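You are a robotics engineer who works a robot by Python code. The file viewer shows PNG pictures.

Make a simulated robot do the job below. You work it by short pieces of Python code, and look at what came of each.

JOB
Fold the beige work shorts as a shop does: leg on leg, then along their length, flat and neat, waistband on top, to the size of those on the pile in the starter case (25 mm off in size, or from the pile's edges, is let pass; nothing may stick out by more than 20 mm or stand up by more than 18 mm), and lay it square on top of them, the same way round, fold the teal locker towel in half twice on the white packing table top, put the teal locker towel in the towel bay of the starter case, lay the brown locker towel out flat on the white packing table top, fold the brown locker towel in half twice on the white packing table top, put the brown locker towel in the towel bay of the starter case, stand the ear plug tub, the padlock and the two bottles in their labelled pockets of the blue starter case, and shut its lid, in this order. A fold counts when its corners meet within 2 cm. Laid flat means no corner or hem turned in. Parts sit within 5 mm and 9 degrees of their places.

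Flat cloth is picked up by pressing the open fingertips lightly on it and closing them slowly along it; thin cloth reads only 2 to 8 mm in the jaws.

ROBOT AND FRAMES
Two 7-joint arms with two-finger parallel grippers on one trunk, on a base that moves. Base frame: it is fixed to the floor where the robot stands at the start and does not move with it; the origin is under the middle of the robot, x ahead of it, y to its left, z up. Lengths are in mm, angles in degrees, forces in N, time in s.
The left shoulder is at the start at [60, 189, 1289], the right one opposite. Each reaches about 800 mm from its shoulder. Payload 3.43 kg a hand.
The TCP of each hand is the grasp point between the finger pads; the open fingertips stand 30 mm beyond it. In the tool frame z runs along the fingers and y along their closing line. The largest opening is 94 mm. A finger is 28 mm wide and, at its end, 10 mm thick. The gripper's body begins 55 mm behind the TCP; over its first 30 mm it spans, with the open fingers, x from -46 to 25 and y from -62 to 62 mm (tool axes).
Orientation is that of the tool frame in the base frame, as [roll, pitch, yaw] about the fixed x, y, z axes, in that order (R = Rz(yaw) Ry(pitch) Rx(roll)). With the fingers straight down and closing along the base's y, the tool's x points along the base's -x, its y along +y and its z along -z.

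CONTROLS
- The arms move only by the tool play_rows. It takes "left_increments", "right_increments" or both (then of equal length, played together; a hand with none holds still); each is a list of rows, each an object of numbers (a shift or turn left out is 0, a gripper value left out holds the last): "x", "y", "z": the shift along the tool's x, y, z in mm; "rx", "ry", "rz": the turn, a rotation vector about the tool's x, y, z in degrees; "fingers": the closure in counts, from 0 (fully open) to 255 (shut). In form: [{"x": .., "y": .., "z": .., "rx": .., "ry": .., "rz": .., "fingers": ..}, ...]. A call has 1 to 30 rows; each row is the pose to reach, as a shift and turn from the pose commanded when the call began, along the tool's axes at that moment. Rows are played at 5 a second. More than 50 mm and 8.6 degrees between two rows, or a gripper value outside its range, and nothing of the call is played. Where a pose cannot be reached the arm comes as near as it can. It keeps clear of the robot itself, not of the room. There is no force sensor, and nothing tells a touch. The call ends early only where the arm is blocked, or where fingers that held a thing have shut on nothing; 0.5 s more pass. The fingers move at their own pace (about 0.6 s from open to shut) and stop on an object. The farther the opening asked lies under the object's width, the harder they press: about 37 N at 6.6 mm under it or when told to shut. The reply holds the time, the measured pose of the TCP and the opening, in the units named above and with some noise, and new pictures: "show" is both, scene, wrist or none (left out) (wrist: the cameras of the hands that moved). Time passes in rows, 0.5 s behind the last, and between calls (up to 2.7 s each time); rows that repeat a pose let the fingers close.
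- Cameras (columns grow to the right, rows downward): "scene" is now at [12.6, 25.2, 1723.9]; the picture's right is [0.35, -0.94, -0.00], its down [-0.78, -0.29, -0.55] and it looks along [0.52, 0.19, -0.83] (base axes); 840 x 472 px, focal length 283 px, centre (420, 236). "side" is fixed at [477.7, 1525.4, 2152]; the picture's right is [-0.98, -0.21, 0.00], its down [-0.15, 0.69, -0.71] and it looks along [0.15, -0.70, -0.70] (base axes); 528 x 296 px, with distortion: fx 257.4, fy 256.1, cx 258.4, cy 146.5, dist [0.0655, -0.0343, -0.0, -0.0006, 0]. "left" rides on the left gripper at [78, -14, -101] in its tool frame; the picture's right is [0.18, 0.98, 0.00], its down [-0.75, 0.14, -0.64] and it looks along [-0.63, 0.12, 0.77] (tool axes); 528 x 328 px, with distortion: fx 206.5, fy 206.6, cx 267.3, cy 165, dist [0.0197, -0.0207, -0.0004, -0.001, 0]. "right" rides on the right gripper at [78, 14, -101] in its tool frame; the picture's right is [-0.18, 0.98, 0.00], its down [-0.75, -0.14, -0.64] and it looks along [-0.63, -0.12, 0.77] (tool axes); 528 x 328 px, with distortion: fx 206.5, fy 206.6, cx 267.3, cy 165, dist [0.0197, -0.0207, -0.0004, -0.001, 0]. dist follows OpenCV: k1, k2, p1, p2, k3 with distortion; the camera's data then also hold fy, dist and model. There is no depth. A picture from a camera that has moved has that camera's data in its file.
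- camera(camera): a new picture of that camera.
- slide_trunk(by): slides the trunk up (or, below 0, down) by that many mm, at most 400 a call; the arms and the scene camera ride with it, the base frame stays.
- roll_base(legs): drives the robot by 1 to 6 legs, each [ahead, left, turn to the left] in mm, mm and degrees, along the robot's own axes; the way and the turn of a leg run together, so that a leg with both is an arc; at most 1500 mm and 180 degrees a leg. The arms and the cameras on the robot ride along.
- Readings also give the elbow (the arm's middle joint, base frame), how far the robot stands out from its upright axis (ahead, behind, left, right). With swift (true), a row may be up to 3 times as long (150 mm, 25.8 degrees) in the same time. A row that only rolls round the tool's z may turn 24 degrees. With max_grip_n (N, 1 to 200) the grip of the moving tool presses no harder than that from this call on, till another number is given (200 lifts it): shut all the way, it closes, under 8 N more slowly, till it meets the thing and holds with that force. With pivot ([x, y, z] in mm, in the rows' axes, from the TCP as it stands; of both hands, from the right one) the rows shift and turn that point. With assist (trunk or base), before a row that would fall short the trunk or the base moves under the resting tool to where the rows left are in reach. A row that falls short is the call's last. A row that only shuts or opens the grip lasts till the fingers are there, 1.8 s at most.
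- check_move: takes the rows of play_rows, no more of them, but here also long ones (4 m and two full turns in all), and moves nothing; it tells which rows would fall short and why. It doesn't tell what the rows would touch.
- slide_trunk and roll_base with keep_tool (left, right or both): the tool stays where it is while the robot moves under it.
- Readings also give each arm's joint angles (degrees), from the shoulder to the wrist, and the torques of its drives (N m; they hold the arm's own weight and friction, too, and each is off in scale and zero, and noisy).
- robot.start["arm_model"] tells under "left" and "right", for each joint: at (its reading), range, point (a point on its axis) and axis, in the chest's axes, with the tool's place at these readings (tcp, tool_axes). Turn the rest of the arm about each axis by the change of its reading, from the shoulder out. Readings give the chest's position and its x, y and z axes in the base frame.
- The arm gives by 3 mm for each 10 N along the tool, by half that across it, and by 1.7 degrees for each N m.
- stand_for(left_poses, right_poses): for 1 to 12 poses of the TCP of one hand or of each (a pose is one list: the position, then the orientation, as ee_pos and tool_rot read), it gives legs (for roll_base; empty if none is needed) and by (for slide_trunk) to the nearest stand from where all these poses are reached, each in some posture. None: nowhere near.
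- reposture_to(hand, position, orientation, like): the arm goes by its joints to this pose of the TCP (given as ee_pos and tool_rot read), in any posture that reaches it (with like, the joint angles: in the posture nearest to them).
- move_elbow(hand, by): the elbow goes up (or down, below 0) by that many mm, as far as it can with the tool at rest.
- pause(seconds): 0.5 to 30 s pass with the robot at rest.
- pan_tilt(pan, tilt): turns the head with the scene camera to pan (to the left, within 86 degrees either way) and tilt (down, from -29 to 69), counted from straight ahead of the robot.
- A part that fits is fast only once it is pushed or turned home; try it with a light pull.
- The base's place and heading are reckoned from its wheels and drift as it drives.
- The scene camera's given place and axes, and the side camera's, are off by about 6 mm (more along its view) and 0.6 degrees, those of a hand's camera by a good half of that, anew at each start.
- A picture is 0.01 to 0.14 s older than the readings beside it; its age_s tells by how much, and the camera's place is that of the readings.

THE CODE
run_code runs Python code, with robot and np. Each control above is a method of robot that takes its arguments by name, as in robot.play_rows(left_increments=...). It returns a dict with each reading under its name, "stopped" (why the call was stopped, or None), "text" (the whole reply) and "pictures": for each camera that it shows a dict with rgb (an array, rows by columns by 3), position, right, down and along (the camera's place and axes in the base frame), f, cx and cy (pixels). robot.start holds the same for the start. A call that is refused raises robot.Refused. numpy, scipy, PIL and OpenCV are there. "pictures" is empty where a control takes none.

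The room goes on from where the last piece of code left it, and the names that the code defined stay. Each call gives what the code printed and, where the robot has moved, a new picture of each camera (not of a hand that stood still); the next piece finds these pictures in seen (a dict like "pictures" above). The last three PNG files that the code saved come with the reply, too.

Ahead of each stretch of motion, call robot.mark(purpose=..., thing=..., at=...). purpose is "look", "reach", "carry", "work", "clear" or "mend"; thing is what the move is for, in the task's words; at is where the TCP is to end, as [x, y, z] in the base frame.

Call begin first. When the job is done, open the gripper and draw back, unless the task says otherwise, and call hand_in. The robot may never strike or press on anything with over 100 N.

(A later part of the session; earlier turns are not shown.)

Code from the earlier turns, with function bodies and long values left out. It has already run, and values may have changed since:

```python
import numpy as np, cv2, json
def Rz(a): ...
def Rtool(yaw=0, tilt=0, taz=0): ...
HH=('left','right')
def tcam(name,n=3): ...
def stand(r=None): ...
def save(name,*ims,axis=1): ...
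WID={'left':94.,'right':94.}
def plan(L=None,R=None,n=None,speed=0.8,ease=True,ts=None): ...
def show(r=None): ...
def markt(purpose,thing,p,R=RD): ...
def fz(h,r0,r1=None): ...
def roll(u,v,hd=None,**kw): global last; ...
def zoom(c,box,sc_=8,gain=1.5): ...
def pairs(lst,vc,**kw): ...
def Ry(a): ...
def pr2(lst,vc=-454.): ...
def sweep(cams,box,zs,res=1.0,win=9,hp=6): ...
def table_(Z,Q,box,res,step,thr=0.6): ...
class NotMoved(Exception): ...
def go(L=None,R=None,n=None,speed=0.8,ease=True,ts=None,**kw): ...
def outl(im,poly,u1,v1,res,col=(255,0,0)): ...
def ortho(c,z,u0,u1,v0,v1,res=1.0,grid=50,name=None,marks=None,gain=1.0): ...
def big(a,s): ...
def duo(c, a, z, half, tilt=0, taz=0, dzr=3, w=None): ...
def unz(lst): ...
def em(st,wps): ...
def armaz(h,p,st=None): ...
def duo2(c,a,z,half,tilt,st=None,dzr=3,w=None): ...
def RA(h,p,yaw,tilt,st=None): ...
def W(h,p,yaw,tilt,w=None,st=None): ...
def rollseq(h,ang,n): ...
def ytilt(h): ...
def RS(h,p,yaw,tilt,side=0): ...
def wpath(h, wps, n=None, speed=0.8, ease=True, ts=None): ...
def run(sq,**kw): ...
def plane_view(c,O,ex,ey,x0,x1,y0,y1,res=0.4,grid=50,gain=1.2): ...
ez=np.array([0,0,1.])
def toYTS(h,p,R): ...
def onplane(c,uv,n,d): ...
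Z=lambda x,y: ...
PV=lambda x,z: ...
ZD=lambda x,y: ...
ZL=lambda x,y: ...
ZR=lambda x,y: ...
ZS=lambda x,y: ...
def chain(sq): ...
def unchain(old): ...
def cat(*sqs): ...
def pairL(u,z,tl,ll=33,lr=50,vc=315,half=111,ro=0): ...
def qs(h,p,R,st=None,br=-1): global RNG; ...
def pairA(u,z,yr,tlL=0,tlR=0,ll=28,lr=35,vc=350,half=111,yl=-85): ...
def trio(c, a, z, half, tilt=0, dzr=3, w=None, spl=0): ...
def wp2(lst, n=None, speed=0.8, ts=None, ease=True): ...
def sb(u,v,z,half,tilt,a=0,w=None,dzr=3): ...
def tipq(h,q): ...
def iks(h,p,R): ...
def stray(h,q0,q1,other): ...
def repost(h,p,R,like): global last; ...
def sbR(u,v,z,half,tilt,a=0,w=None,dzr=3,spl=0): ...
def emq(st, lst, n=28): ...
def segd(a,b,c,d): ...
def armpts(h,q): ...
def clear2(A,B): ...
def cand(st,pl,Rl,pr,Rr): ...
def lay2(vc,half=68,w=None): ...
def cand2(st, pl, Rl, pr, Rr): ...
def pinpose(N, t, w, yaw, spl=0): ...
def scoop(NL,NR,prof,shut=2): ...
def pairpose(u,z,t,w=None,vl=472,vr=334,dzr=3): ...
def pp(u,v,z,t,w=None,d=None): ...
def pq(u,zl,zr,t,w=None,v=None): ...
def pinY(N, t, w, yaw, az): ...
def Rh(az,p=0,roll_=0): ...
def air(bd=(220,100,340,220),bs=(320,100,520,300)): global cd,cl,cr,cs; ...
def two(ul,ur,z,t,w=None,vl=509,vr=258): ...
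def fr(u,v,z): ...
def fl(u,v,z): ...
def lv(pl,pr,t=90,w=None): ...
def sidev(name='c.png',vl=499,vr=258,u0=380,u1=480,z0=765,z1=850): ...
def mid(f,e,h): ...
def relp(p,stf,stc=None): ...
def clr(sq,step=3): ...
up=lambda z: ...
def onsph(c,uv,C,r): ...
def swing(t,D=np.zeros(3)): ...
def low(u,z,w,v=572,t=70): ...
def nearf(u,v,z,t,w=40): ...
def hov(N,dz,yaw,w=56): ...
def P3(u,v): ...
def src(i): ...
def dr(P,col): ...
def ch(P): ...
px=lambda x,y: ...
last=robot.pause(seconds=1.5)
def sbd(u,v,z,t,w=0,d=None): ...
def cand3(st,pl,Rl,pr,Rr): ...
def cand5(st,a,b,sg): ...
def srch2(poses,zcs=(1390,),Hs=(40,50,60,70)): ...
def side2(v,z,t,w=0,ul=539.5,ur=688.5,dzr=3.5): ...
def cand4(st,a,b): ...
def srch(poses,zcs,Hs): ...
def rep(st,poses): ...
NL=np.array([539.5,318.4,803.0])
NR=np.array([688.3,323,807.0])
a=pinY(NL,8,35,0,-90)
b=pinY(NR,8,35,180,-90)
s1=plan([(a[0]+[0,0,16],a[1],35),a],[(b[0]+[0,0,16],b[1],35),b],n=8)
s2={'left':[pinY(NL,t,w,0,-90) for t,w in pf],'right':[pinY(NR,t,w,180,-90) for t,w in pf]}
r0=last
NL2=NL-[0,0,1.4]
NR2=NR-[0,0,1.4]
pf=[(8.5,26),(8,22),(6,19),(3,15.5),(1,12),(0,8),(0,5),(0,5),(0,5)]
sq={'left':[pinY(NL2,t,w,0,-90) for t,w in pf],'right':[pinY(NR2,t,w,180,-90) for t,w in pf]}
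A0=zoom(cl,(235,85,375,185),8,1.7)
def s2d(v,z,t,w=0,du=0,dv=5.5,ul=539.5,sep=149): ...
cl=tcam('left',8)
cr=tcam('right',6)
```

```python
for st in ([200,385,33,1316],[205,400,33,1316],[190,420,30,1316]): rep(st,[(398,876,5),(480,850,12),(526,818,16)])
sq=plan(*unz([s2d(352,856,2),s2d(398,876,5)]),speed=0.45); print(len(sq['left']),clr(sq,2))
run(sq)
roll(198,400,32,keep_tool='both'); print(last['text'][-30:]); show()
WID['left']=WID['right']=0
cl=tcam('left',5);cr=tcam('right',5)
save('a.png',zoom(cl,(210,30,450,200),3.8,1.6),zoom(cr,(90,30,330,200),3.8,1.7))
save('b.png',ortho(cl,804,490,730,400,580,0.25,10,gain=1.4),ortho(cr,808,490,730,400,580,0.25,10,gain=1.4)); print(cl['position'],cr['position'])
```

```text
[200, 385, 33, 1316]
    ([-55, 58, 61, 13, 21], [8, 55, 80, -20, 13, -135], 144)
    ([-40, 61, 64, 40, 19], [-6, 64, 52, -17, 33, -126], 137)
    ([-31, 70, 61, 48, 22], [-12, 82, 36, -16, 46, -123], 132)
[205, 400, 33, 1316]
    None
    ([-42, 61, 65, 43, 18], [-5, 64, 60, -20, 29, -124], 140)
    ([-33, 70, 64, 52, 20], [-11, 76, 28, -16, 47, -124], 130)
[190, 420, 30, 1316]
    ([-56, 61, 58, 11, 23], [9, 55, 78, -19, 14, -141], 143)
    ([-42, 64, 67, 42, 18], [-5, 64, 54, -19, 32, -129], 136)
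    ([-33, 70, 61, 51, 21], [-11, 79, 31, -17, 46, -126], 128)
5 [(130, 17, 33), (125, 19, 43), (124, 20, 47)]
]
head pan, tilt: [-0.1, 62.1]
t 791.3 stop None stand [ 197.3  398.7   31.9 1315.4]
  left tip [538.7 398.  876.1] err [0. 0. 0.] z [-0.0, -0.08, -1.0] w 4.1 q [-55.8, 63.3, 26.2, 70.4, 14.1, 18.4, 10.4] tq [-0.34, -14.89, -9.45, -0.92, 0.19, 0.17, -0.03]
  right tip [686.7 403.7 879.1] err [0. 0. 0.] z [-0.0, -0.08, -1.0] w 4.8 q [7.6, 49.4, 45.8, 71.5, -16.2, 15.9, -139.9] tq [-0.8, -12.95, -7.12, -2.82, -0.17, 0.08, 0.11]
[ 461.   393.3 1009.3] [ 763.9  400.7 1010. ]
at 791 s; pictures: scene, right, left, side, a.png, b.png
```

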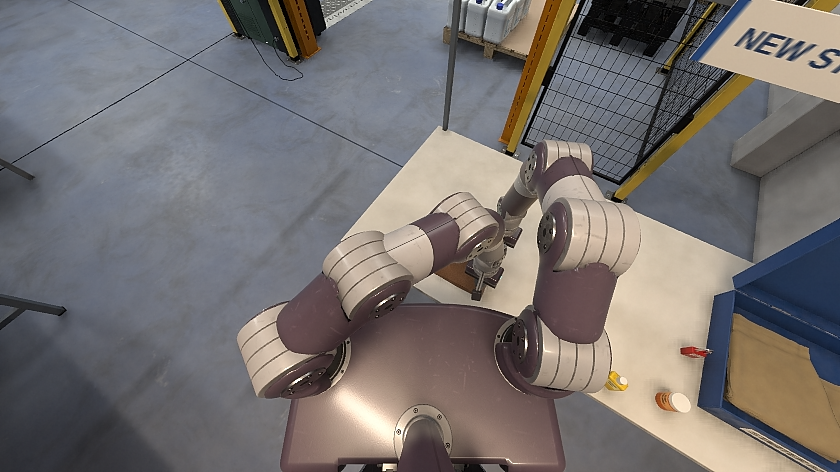

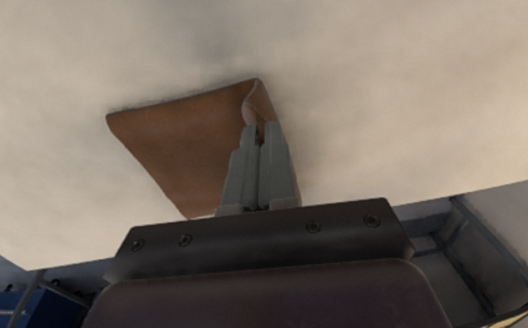

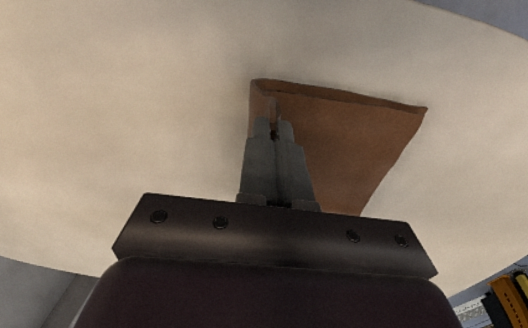

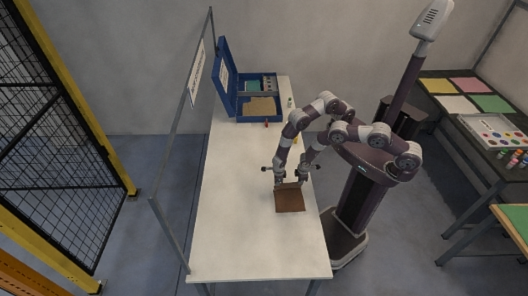

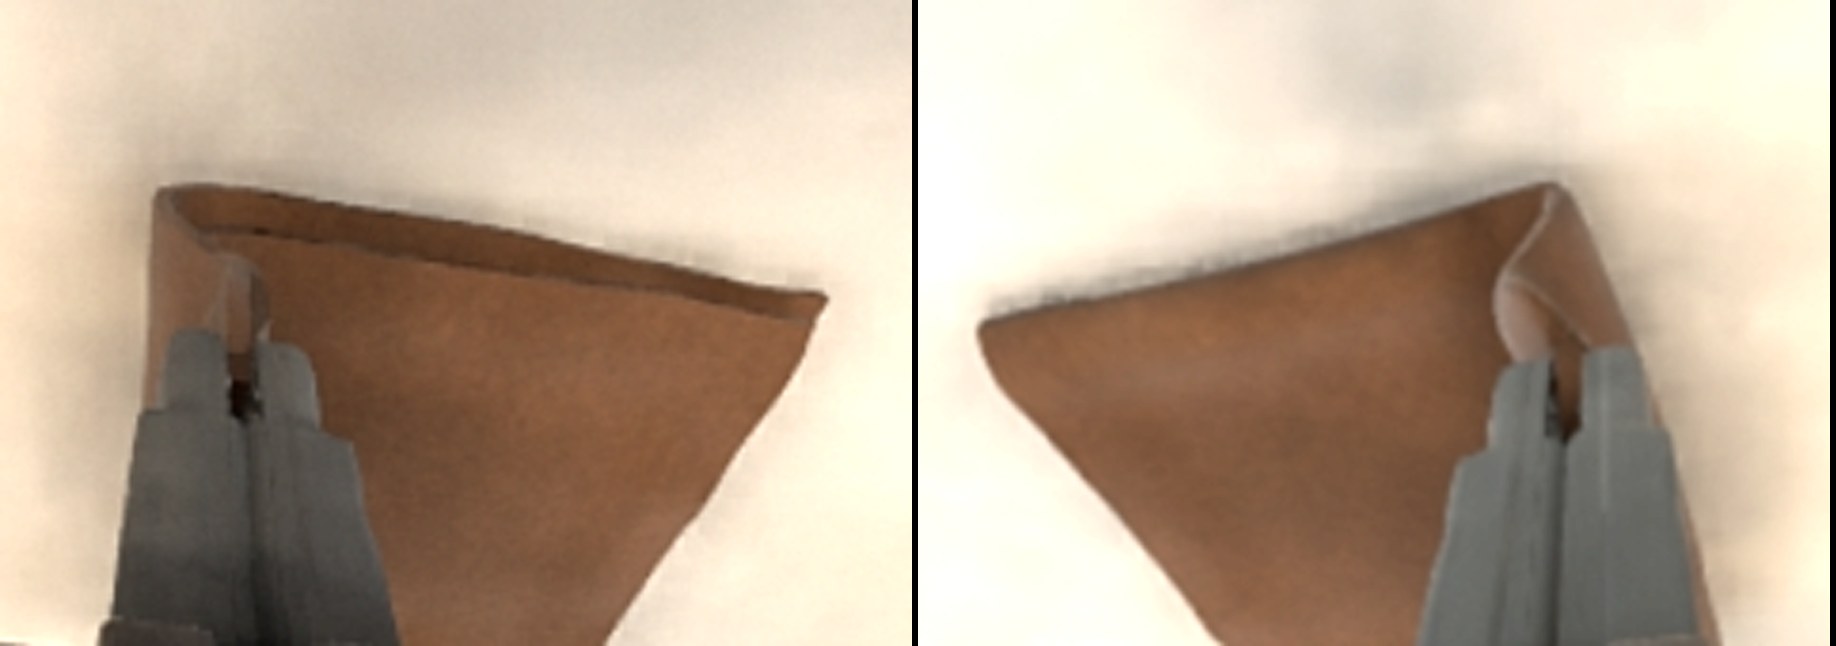

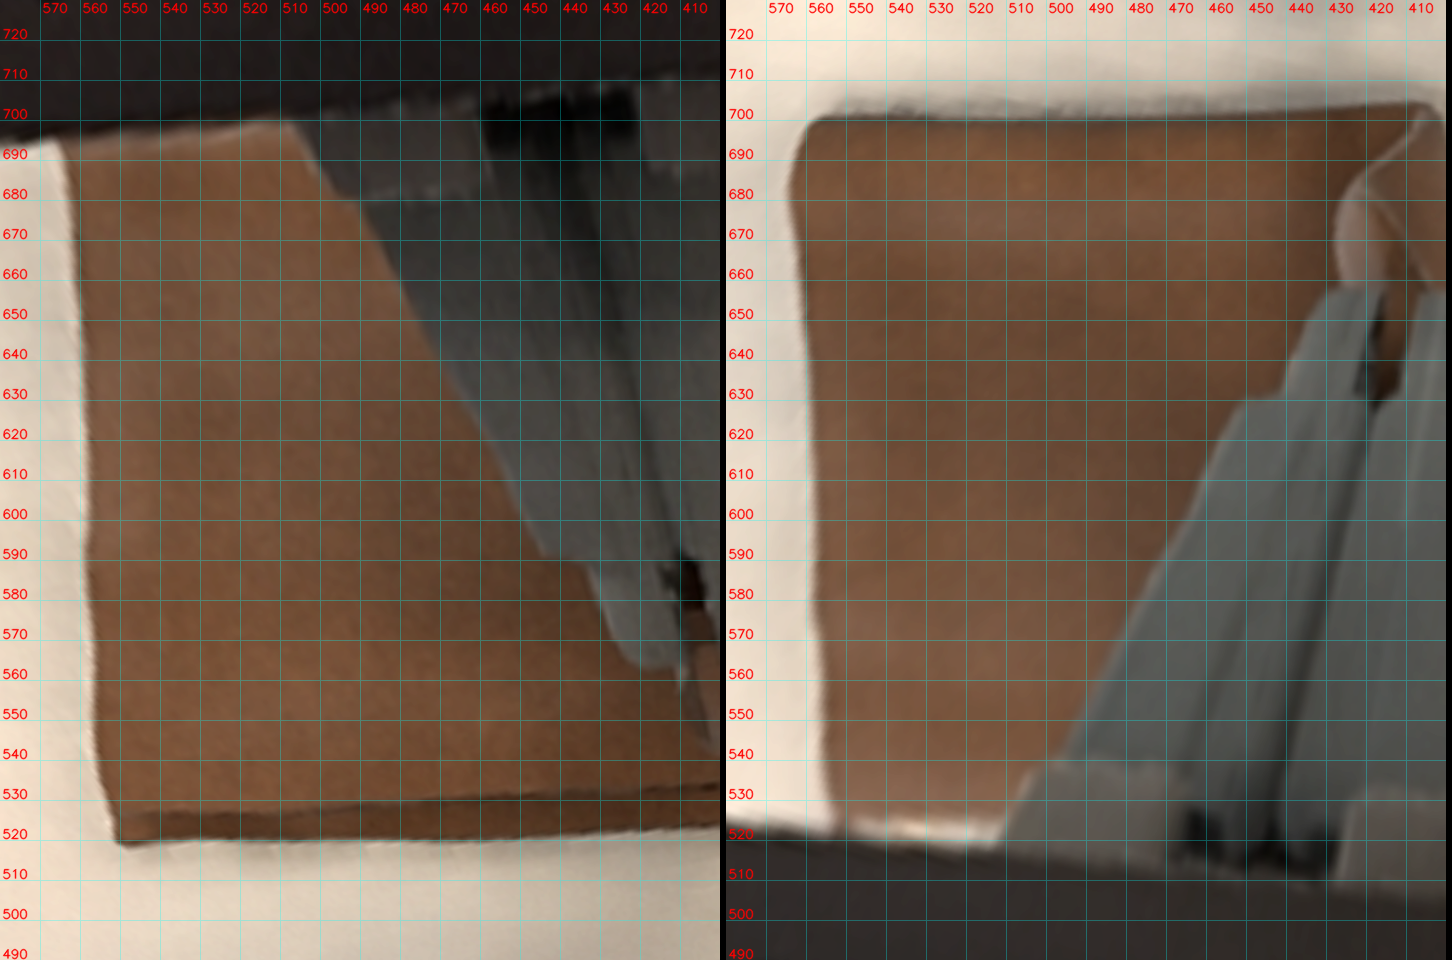

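```python
sq=plan(*unz([s2d(452,868,9,du=-0.5),s2d(494,843,13,du=-1.5),s2d(517,826,16,du=-2.5)]),speed=0.4); print(len(sq['left']),clr(sq,2))
run(sq); show()
cl=tcam('left',6);cr=tcam('right',6)
ey=np.array([0,1.,0])
save('a.png',zoom(cl,(130,60,370,190),3.8,1.6),zoom(cr,(170,60,410,190),3.8,1.7))
save('b.png',plane_view(cl,np.array([520.,0,0]),-ey,ez,-580,-400,785,860,0.12,10,1.5),plane_view(cr,np.array([700.,0,0]),-ey,ez,-580,-400,785,860,0.12,10,1.6),axis=0); print(cl['position'],cr['position'])
```

```text
9 [(140, 16, 20), (137, 15, 28), (132, 16, 35), (128, 18, 43), (127, 20, 46)]
t 793.5 stop None stand [ 197.3  398.5   31.9 1315.4]
  left tip [536.8 517.5 826.1] err [-0.2  0.5  0.1] z [0.01, -0.28, -0.96] w 4.1 q [-33.3, 62.5, 46.9, 54.6, 47.5, 22.0, -44.0] tq [-0.4, -12.58, -8.04, -0.86, -0.03, 0.55, 0.05]
  right tip [685.  523.5 829.7] err [-1.   1.   0.2] z [0.0, -0.28, -0.96] w 4.8 q [-11.3, 76.9, 28.9, 44.7, -17.7, 41.9, -122.1] tq [-0.21, -16.4, -7.03, -4.11, -0.55, -0.03, -0.02]
[458.5 538.7 957.4] [761.4 545.9 959.4]
at 793 s; pictures: scene, right, left, side, a.png, b.png
```

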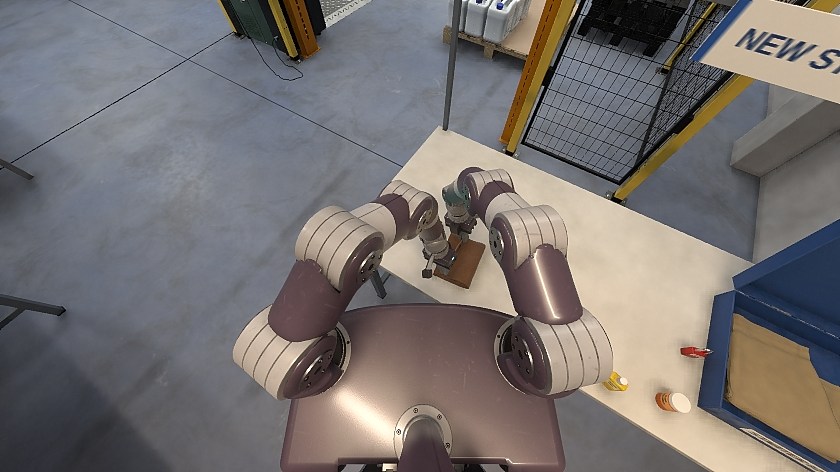

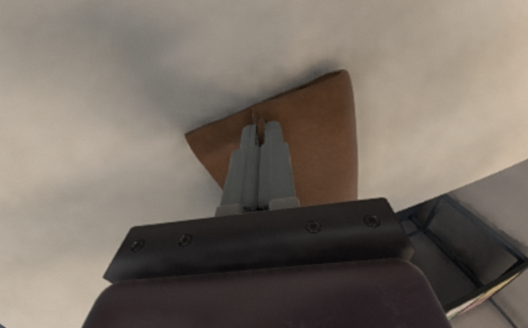

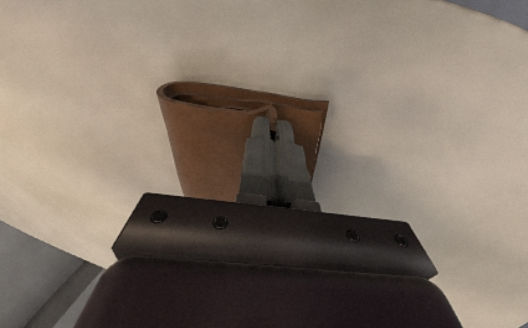

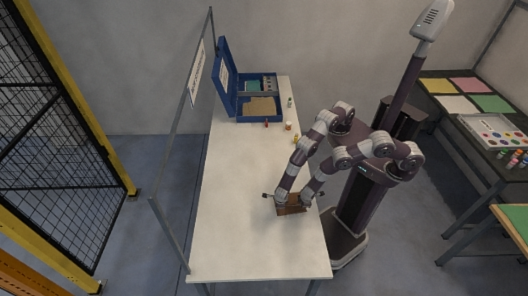

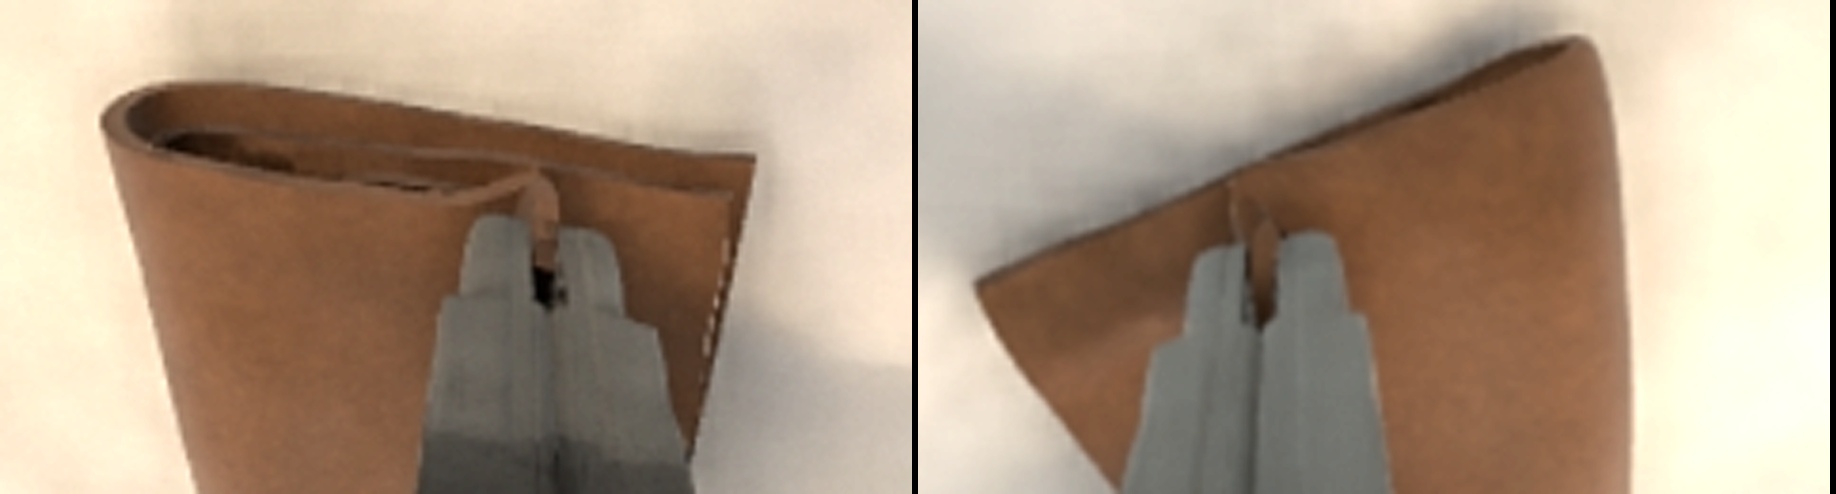

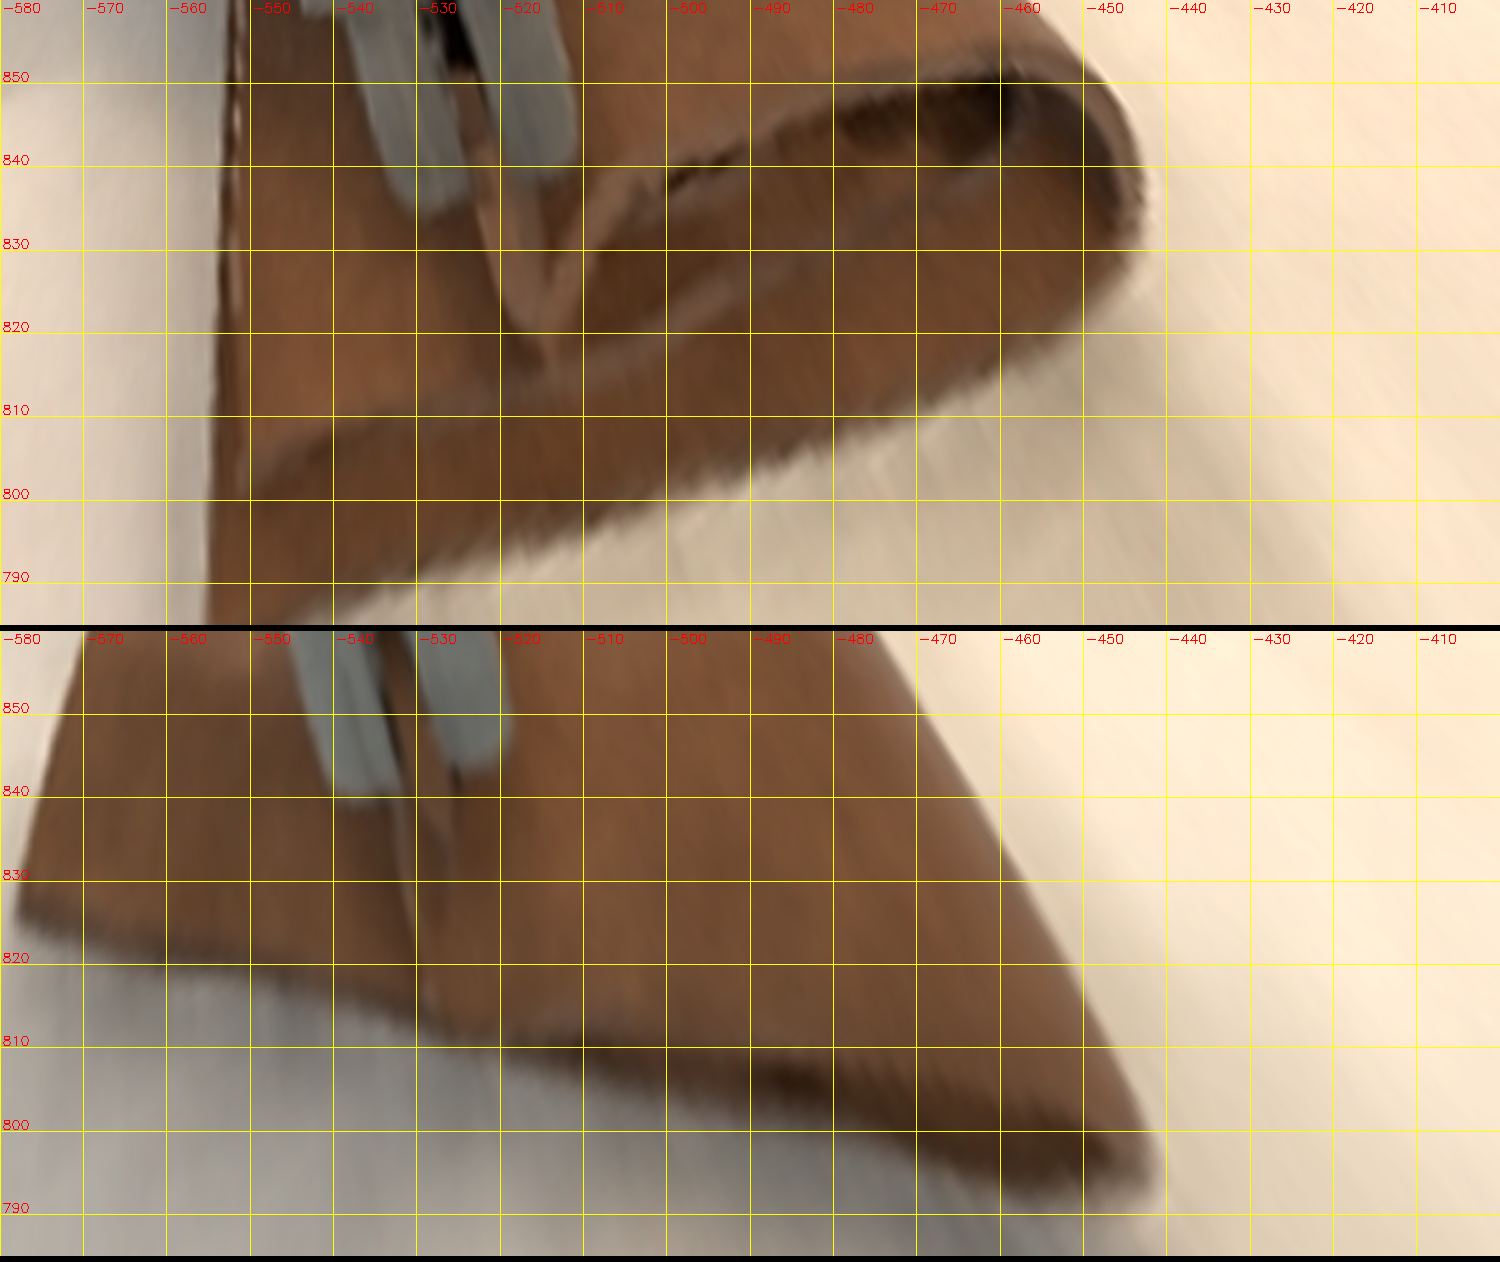

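```python
cs=tcam('scene',8); cd=tcam('side',8)
box=(490,730,400,610)
save('a.png',ortho(cl,803,*box,0.25,10,gain=1.4),ortho(cr,807,*box,0.25,10,gain=1.5))
save('b.png',ortho(cs,805,*box,0.25,10,gain=1.3),ortho(cd,803,*box,0.25,10,gain=1.3))
```

```text
at 793 s; pictures: a.png, b.png
```

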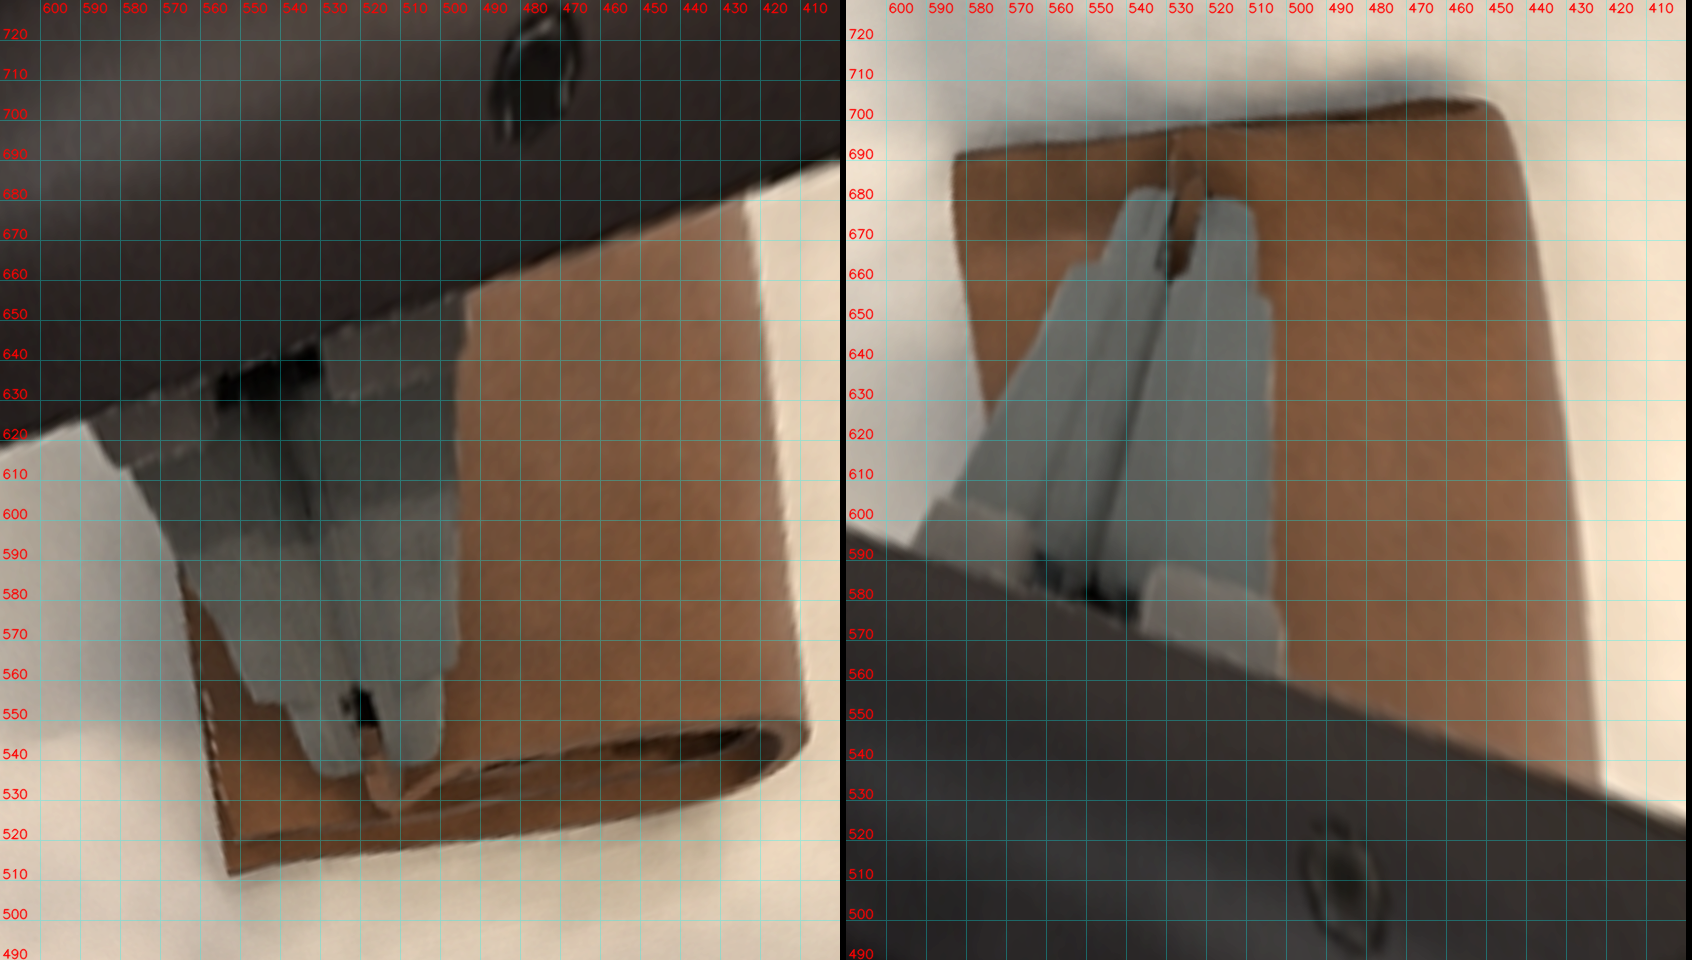

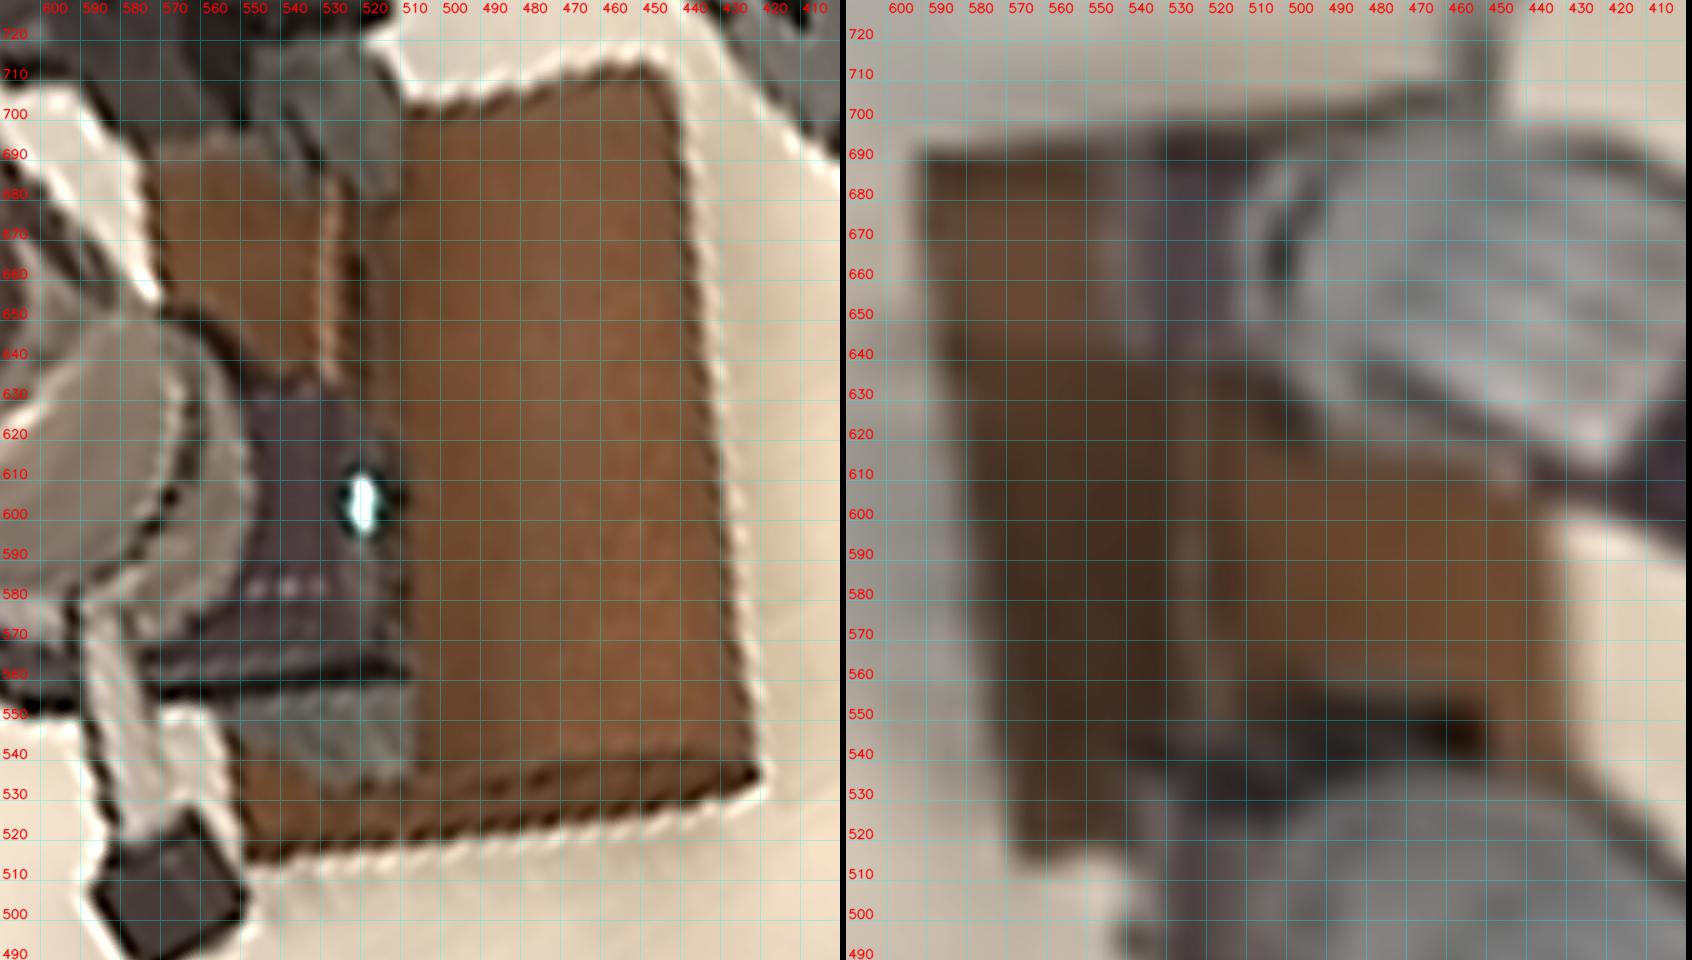

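```python
def s2r(s,z,t,w=0,a=7.5,PL=(531.7,535.3),sep=149.5,dfar=0,dzr=3.5):
    eu=Rz(a)@np.array([1.,0,0]); ev=Rz(a)@np.array([0,1.,0])
    pl=np.array([PL[0],PL[1],z])+ev*s; pr=pl+eu*sep+ev*(4.6+dfar)+[0,0,dzr]
    return (pl,Rz(a)@Rtool(0,t,-90),w),(pr,Rz(a)@Rtool(180,t,-90),w)
markt('mend','brown locker towel',s2r(0,818,14)[0][0],Rtool(0,15,-90))
sq=plan(*unz([s2r(-48,865,11,a=4,dfar=-3),s2r(-84,895,5),s2r(-96,922,3,dzr=8)]),speed=0.4); print(len(sq['left']),clr(sq,2))
e=s2r(0,818,14); print(e[0][0],e[1][0],cand(stand(),e[0][0],e[0][1],e[1][0],e[1][1]))
run(sq); show()
cl=tcam('left',5);cr=tcam('right',5);cs=tcam('scene',5)
box=(490,730,400,610)
save('a.png',ortho(cl,803,*box,0.25,10,gain=1.4),ortho(cr,807,*box,0.25,10,gain=1.5)); print(cl['position'],cr['position'])
cd=tcam('side',6); save('b.png',zoom(cd,(255,160,335,225),10,1.4),zoom(cs,(420,220,520,300),8,1.3))
```

```text
9 [(135, 20, 38), (139, 18, 28), (142, 21, 20), (141, 24, 19), (140, 26, 20)]
[531.7 535.3 818. ] [679.3 559.4 821.5] ([-32.0, 64.0, 45.0, 58.0, 51.0, 18.0, -43.0], [-15.0, 82.0, 28.0, 36.0, -16.0, 44.0, -129.0], np.int64(125))
t 795.6 stop None stand [ 197.2  398.6   31.9 1315.3]
  left tip [544.  440.  922.2] err [-0.2 -0.1  0.2] z [0.01, -0.06, -1.0] w 4.1 q [-51.1, 55.4, 24.1, 80.8, 10.0, 18.4, 16.9] tq [-0.48, -13.38, -9.81, -1.41, 0.2, 0.48, 0.08]
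  right tip [691.2 463.8 929.5] err [-0.7 -0.4 -0.5] z [0.01, -0.06, -1.0] w 4.4 q [0.6, 44.3, 41.3, 74.0, -8.7, 22.0, -147.8] tq [-0.38, -13.72, -7.81, -4.4, -0.23, -0.28, 0.01]
[ 468.5  422.6 1055.2] [ 768.1  468.  1060.5]
at 796 s; pictures: scene, right, left, side, a.png, b.png
```

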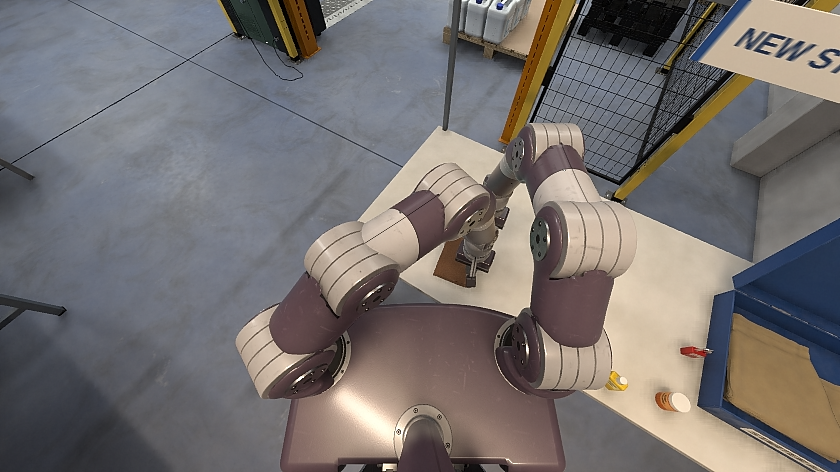

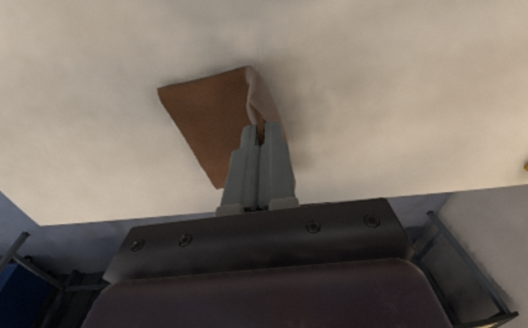

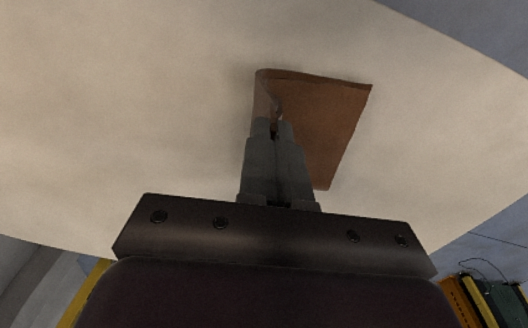

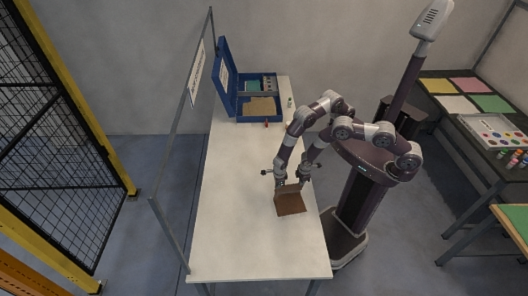

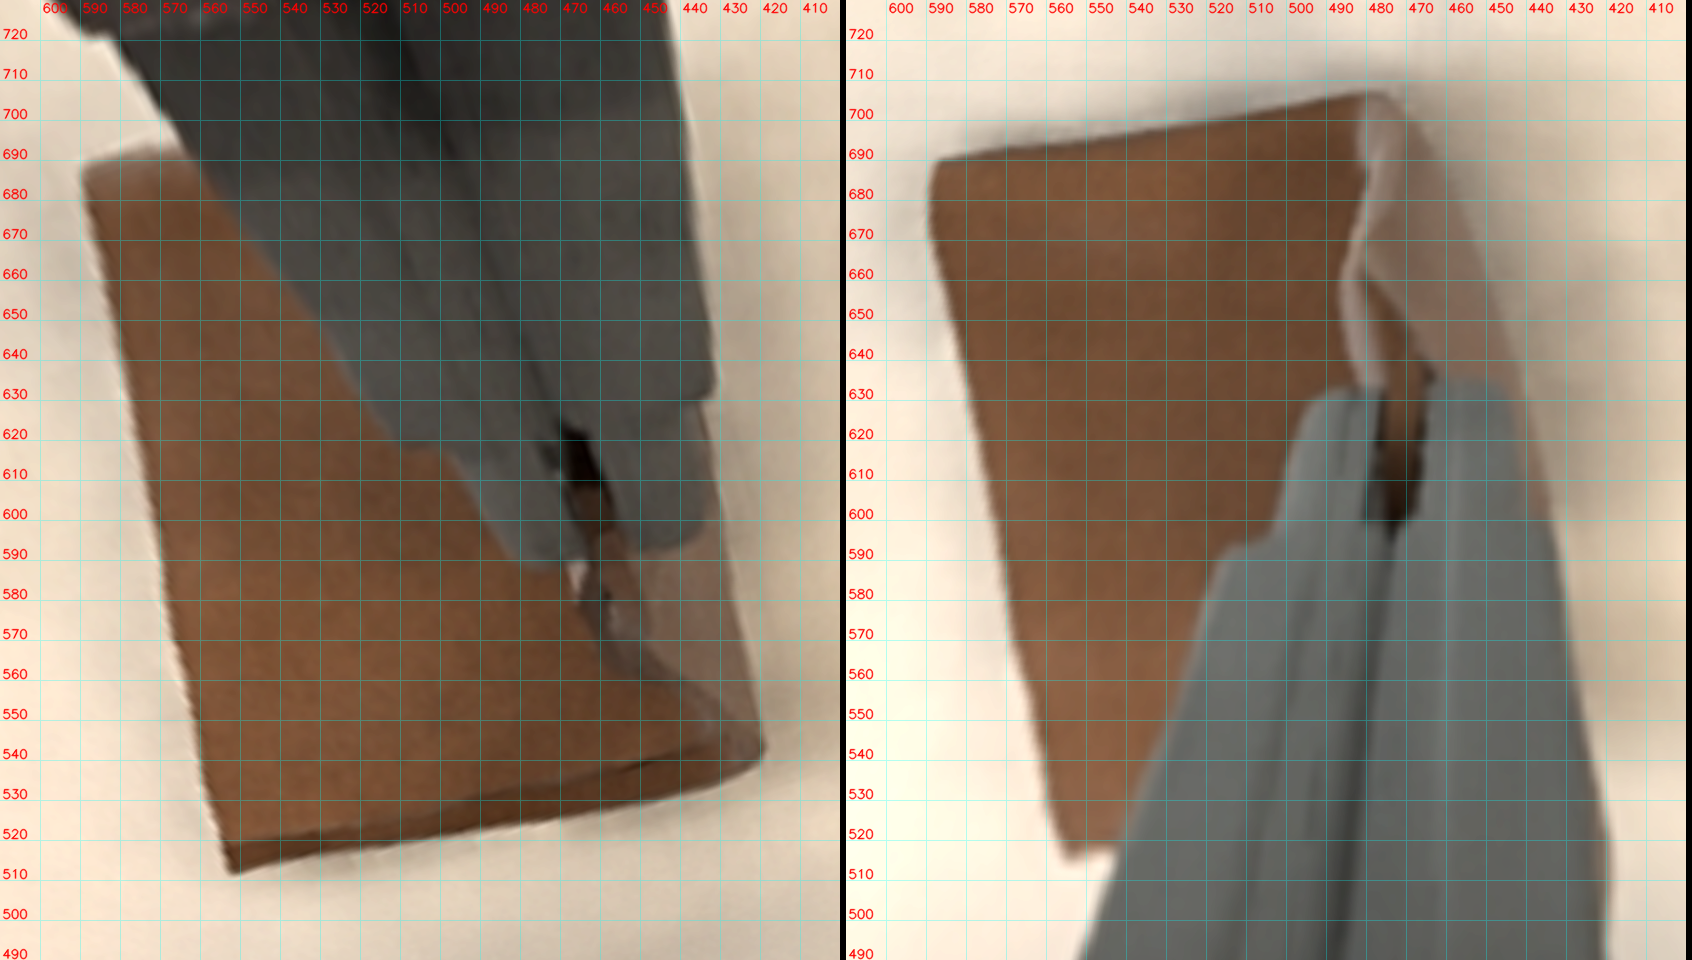

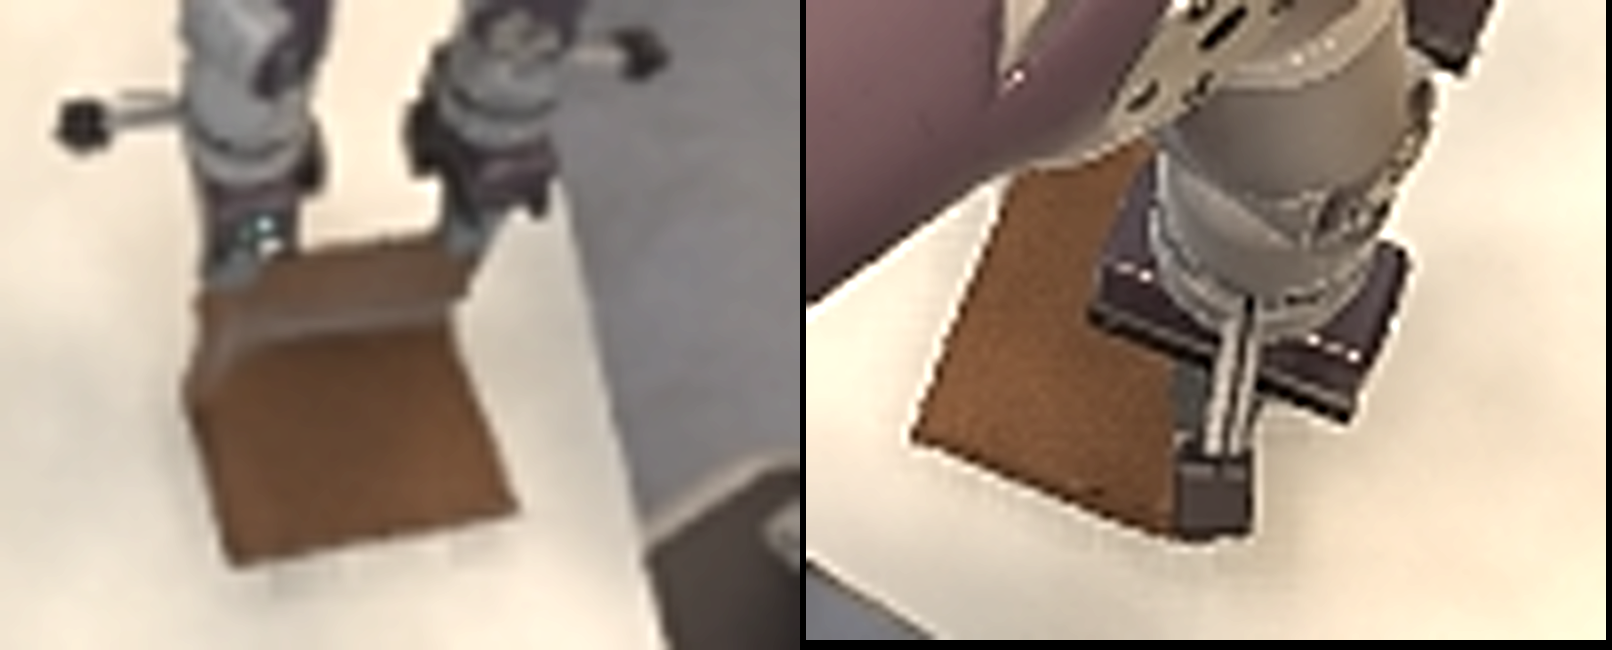

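```python
sq=plan(*unz([s2r(-80,905,5,a=8),s2r(-52,891,8,a=8.3)]),n=6)
run(sq); show()
cl=tcam('left',5);cr=tcam('right',5)
save('a.png',ortho(cl,803,*box,0.25,10,gain=1.4),ortho(cr,807,*box,0.25,10,gain=1.5)); print(cl['position'],cr['position'])
```

```text
t 797.4 stop None stand [ 197.3  398.5   31.9 1315.4]
  left tip [539.  484.3 890.6] err [-0.2  0.5 -0.4] z [0.02, -0.14, -0.99] w 4.1 q [-43.0, 54.8, 33.7, 76.4, 31.1, 14.4, -11.0] tq [-1.52, -12.79, -9.24, -0.74, 0.07, 0.47, 0.16]
  right tip [685.8 510.7 894.6] err [-0.7  0.7  0.1] z [0.02, -0.13, -0.99] w 4.4 q [-7.2, 55.5, 37.6, 63.1, -14.3, 28.3, -136.0] tq [-0.25, -15.47, -7.41, -3.49, -0.36, -0.25, -0.13]
[ 462.   475.2 1024.1] [ 760.8  525.2 1025.9]
at 797 s; pictures: scene, right, left, side, a.png
```

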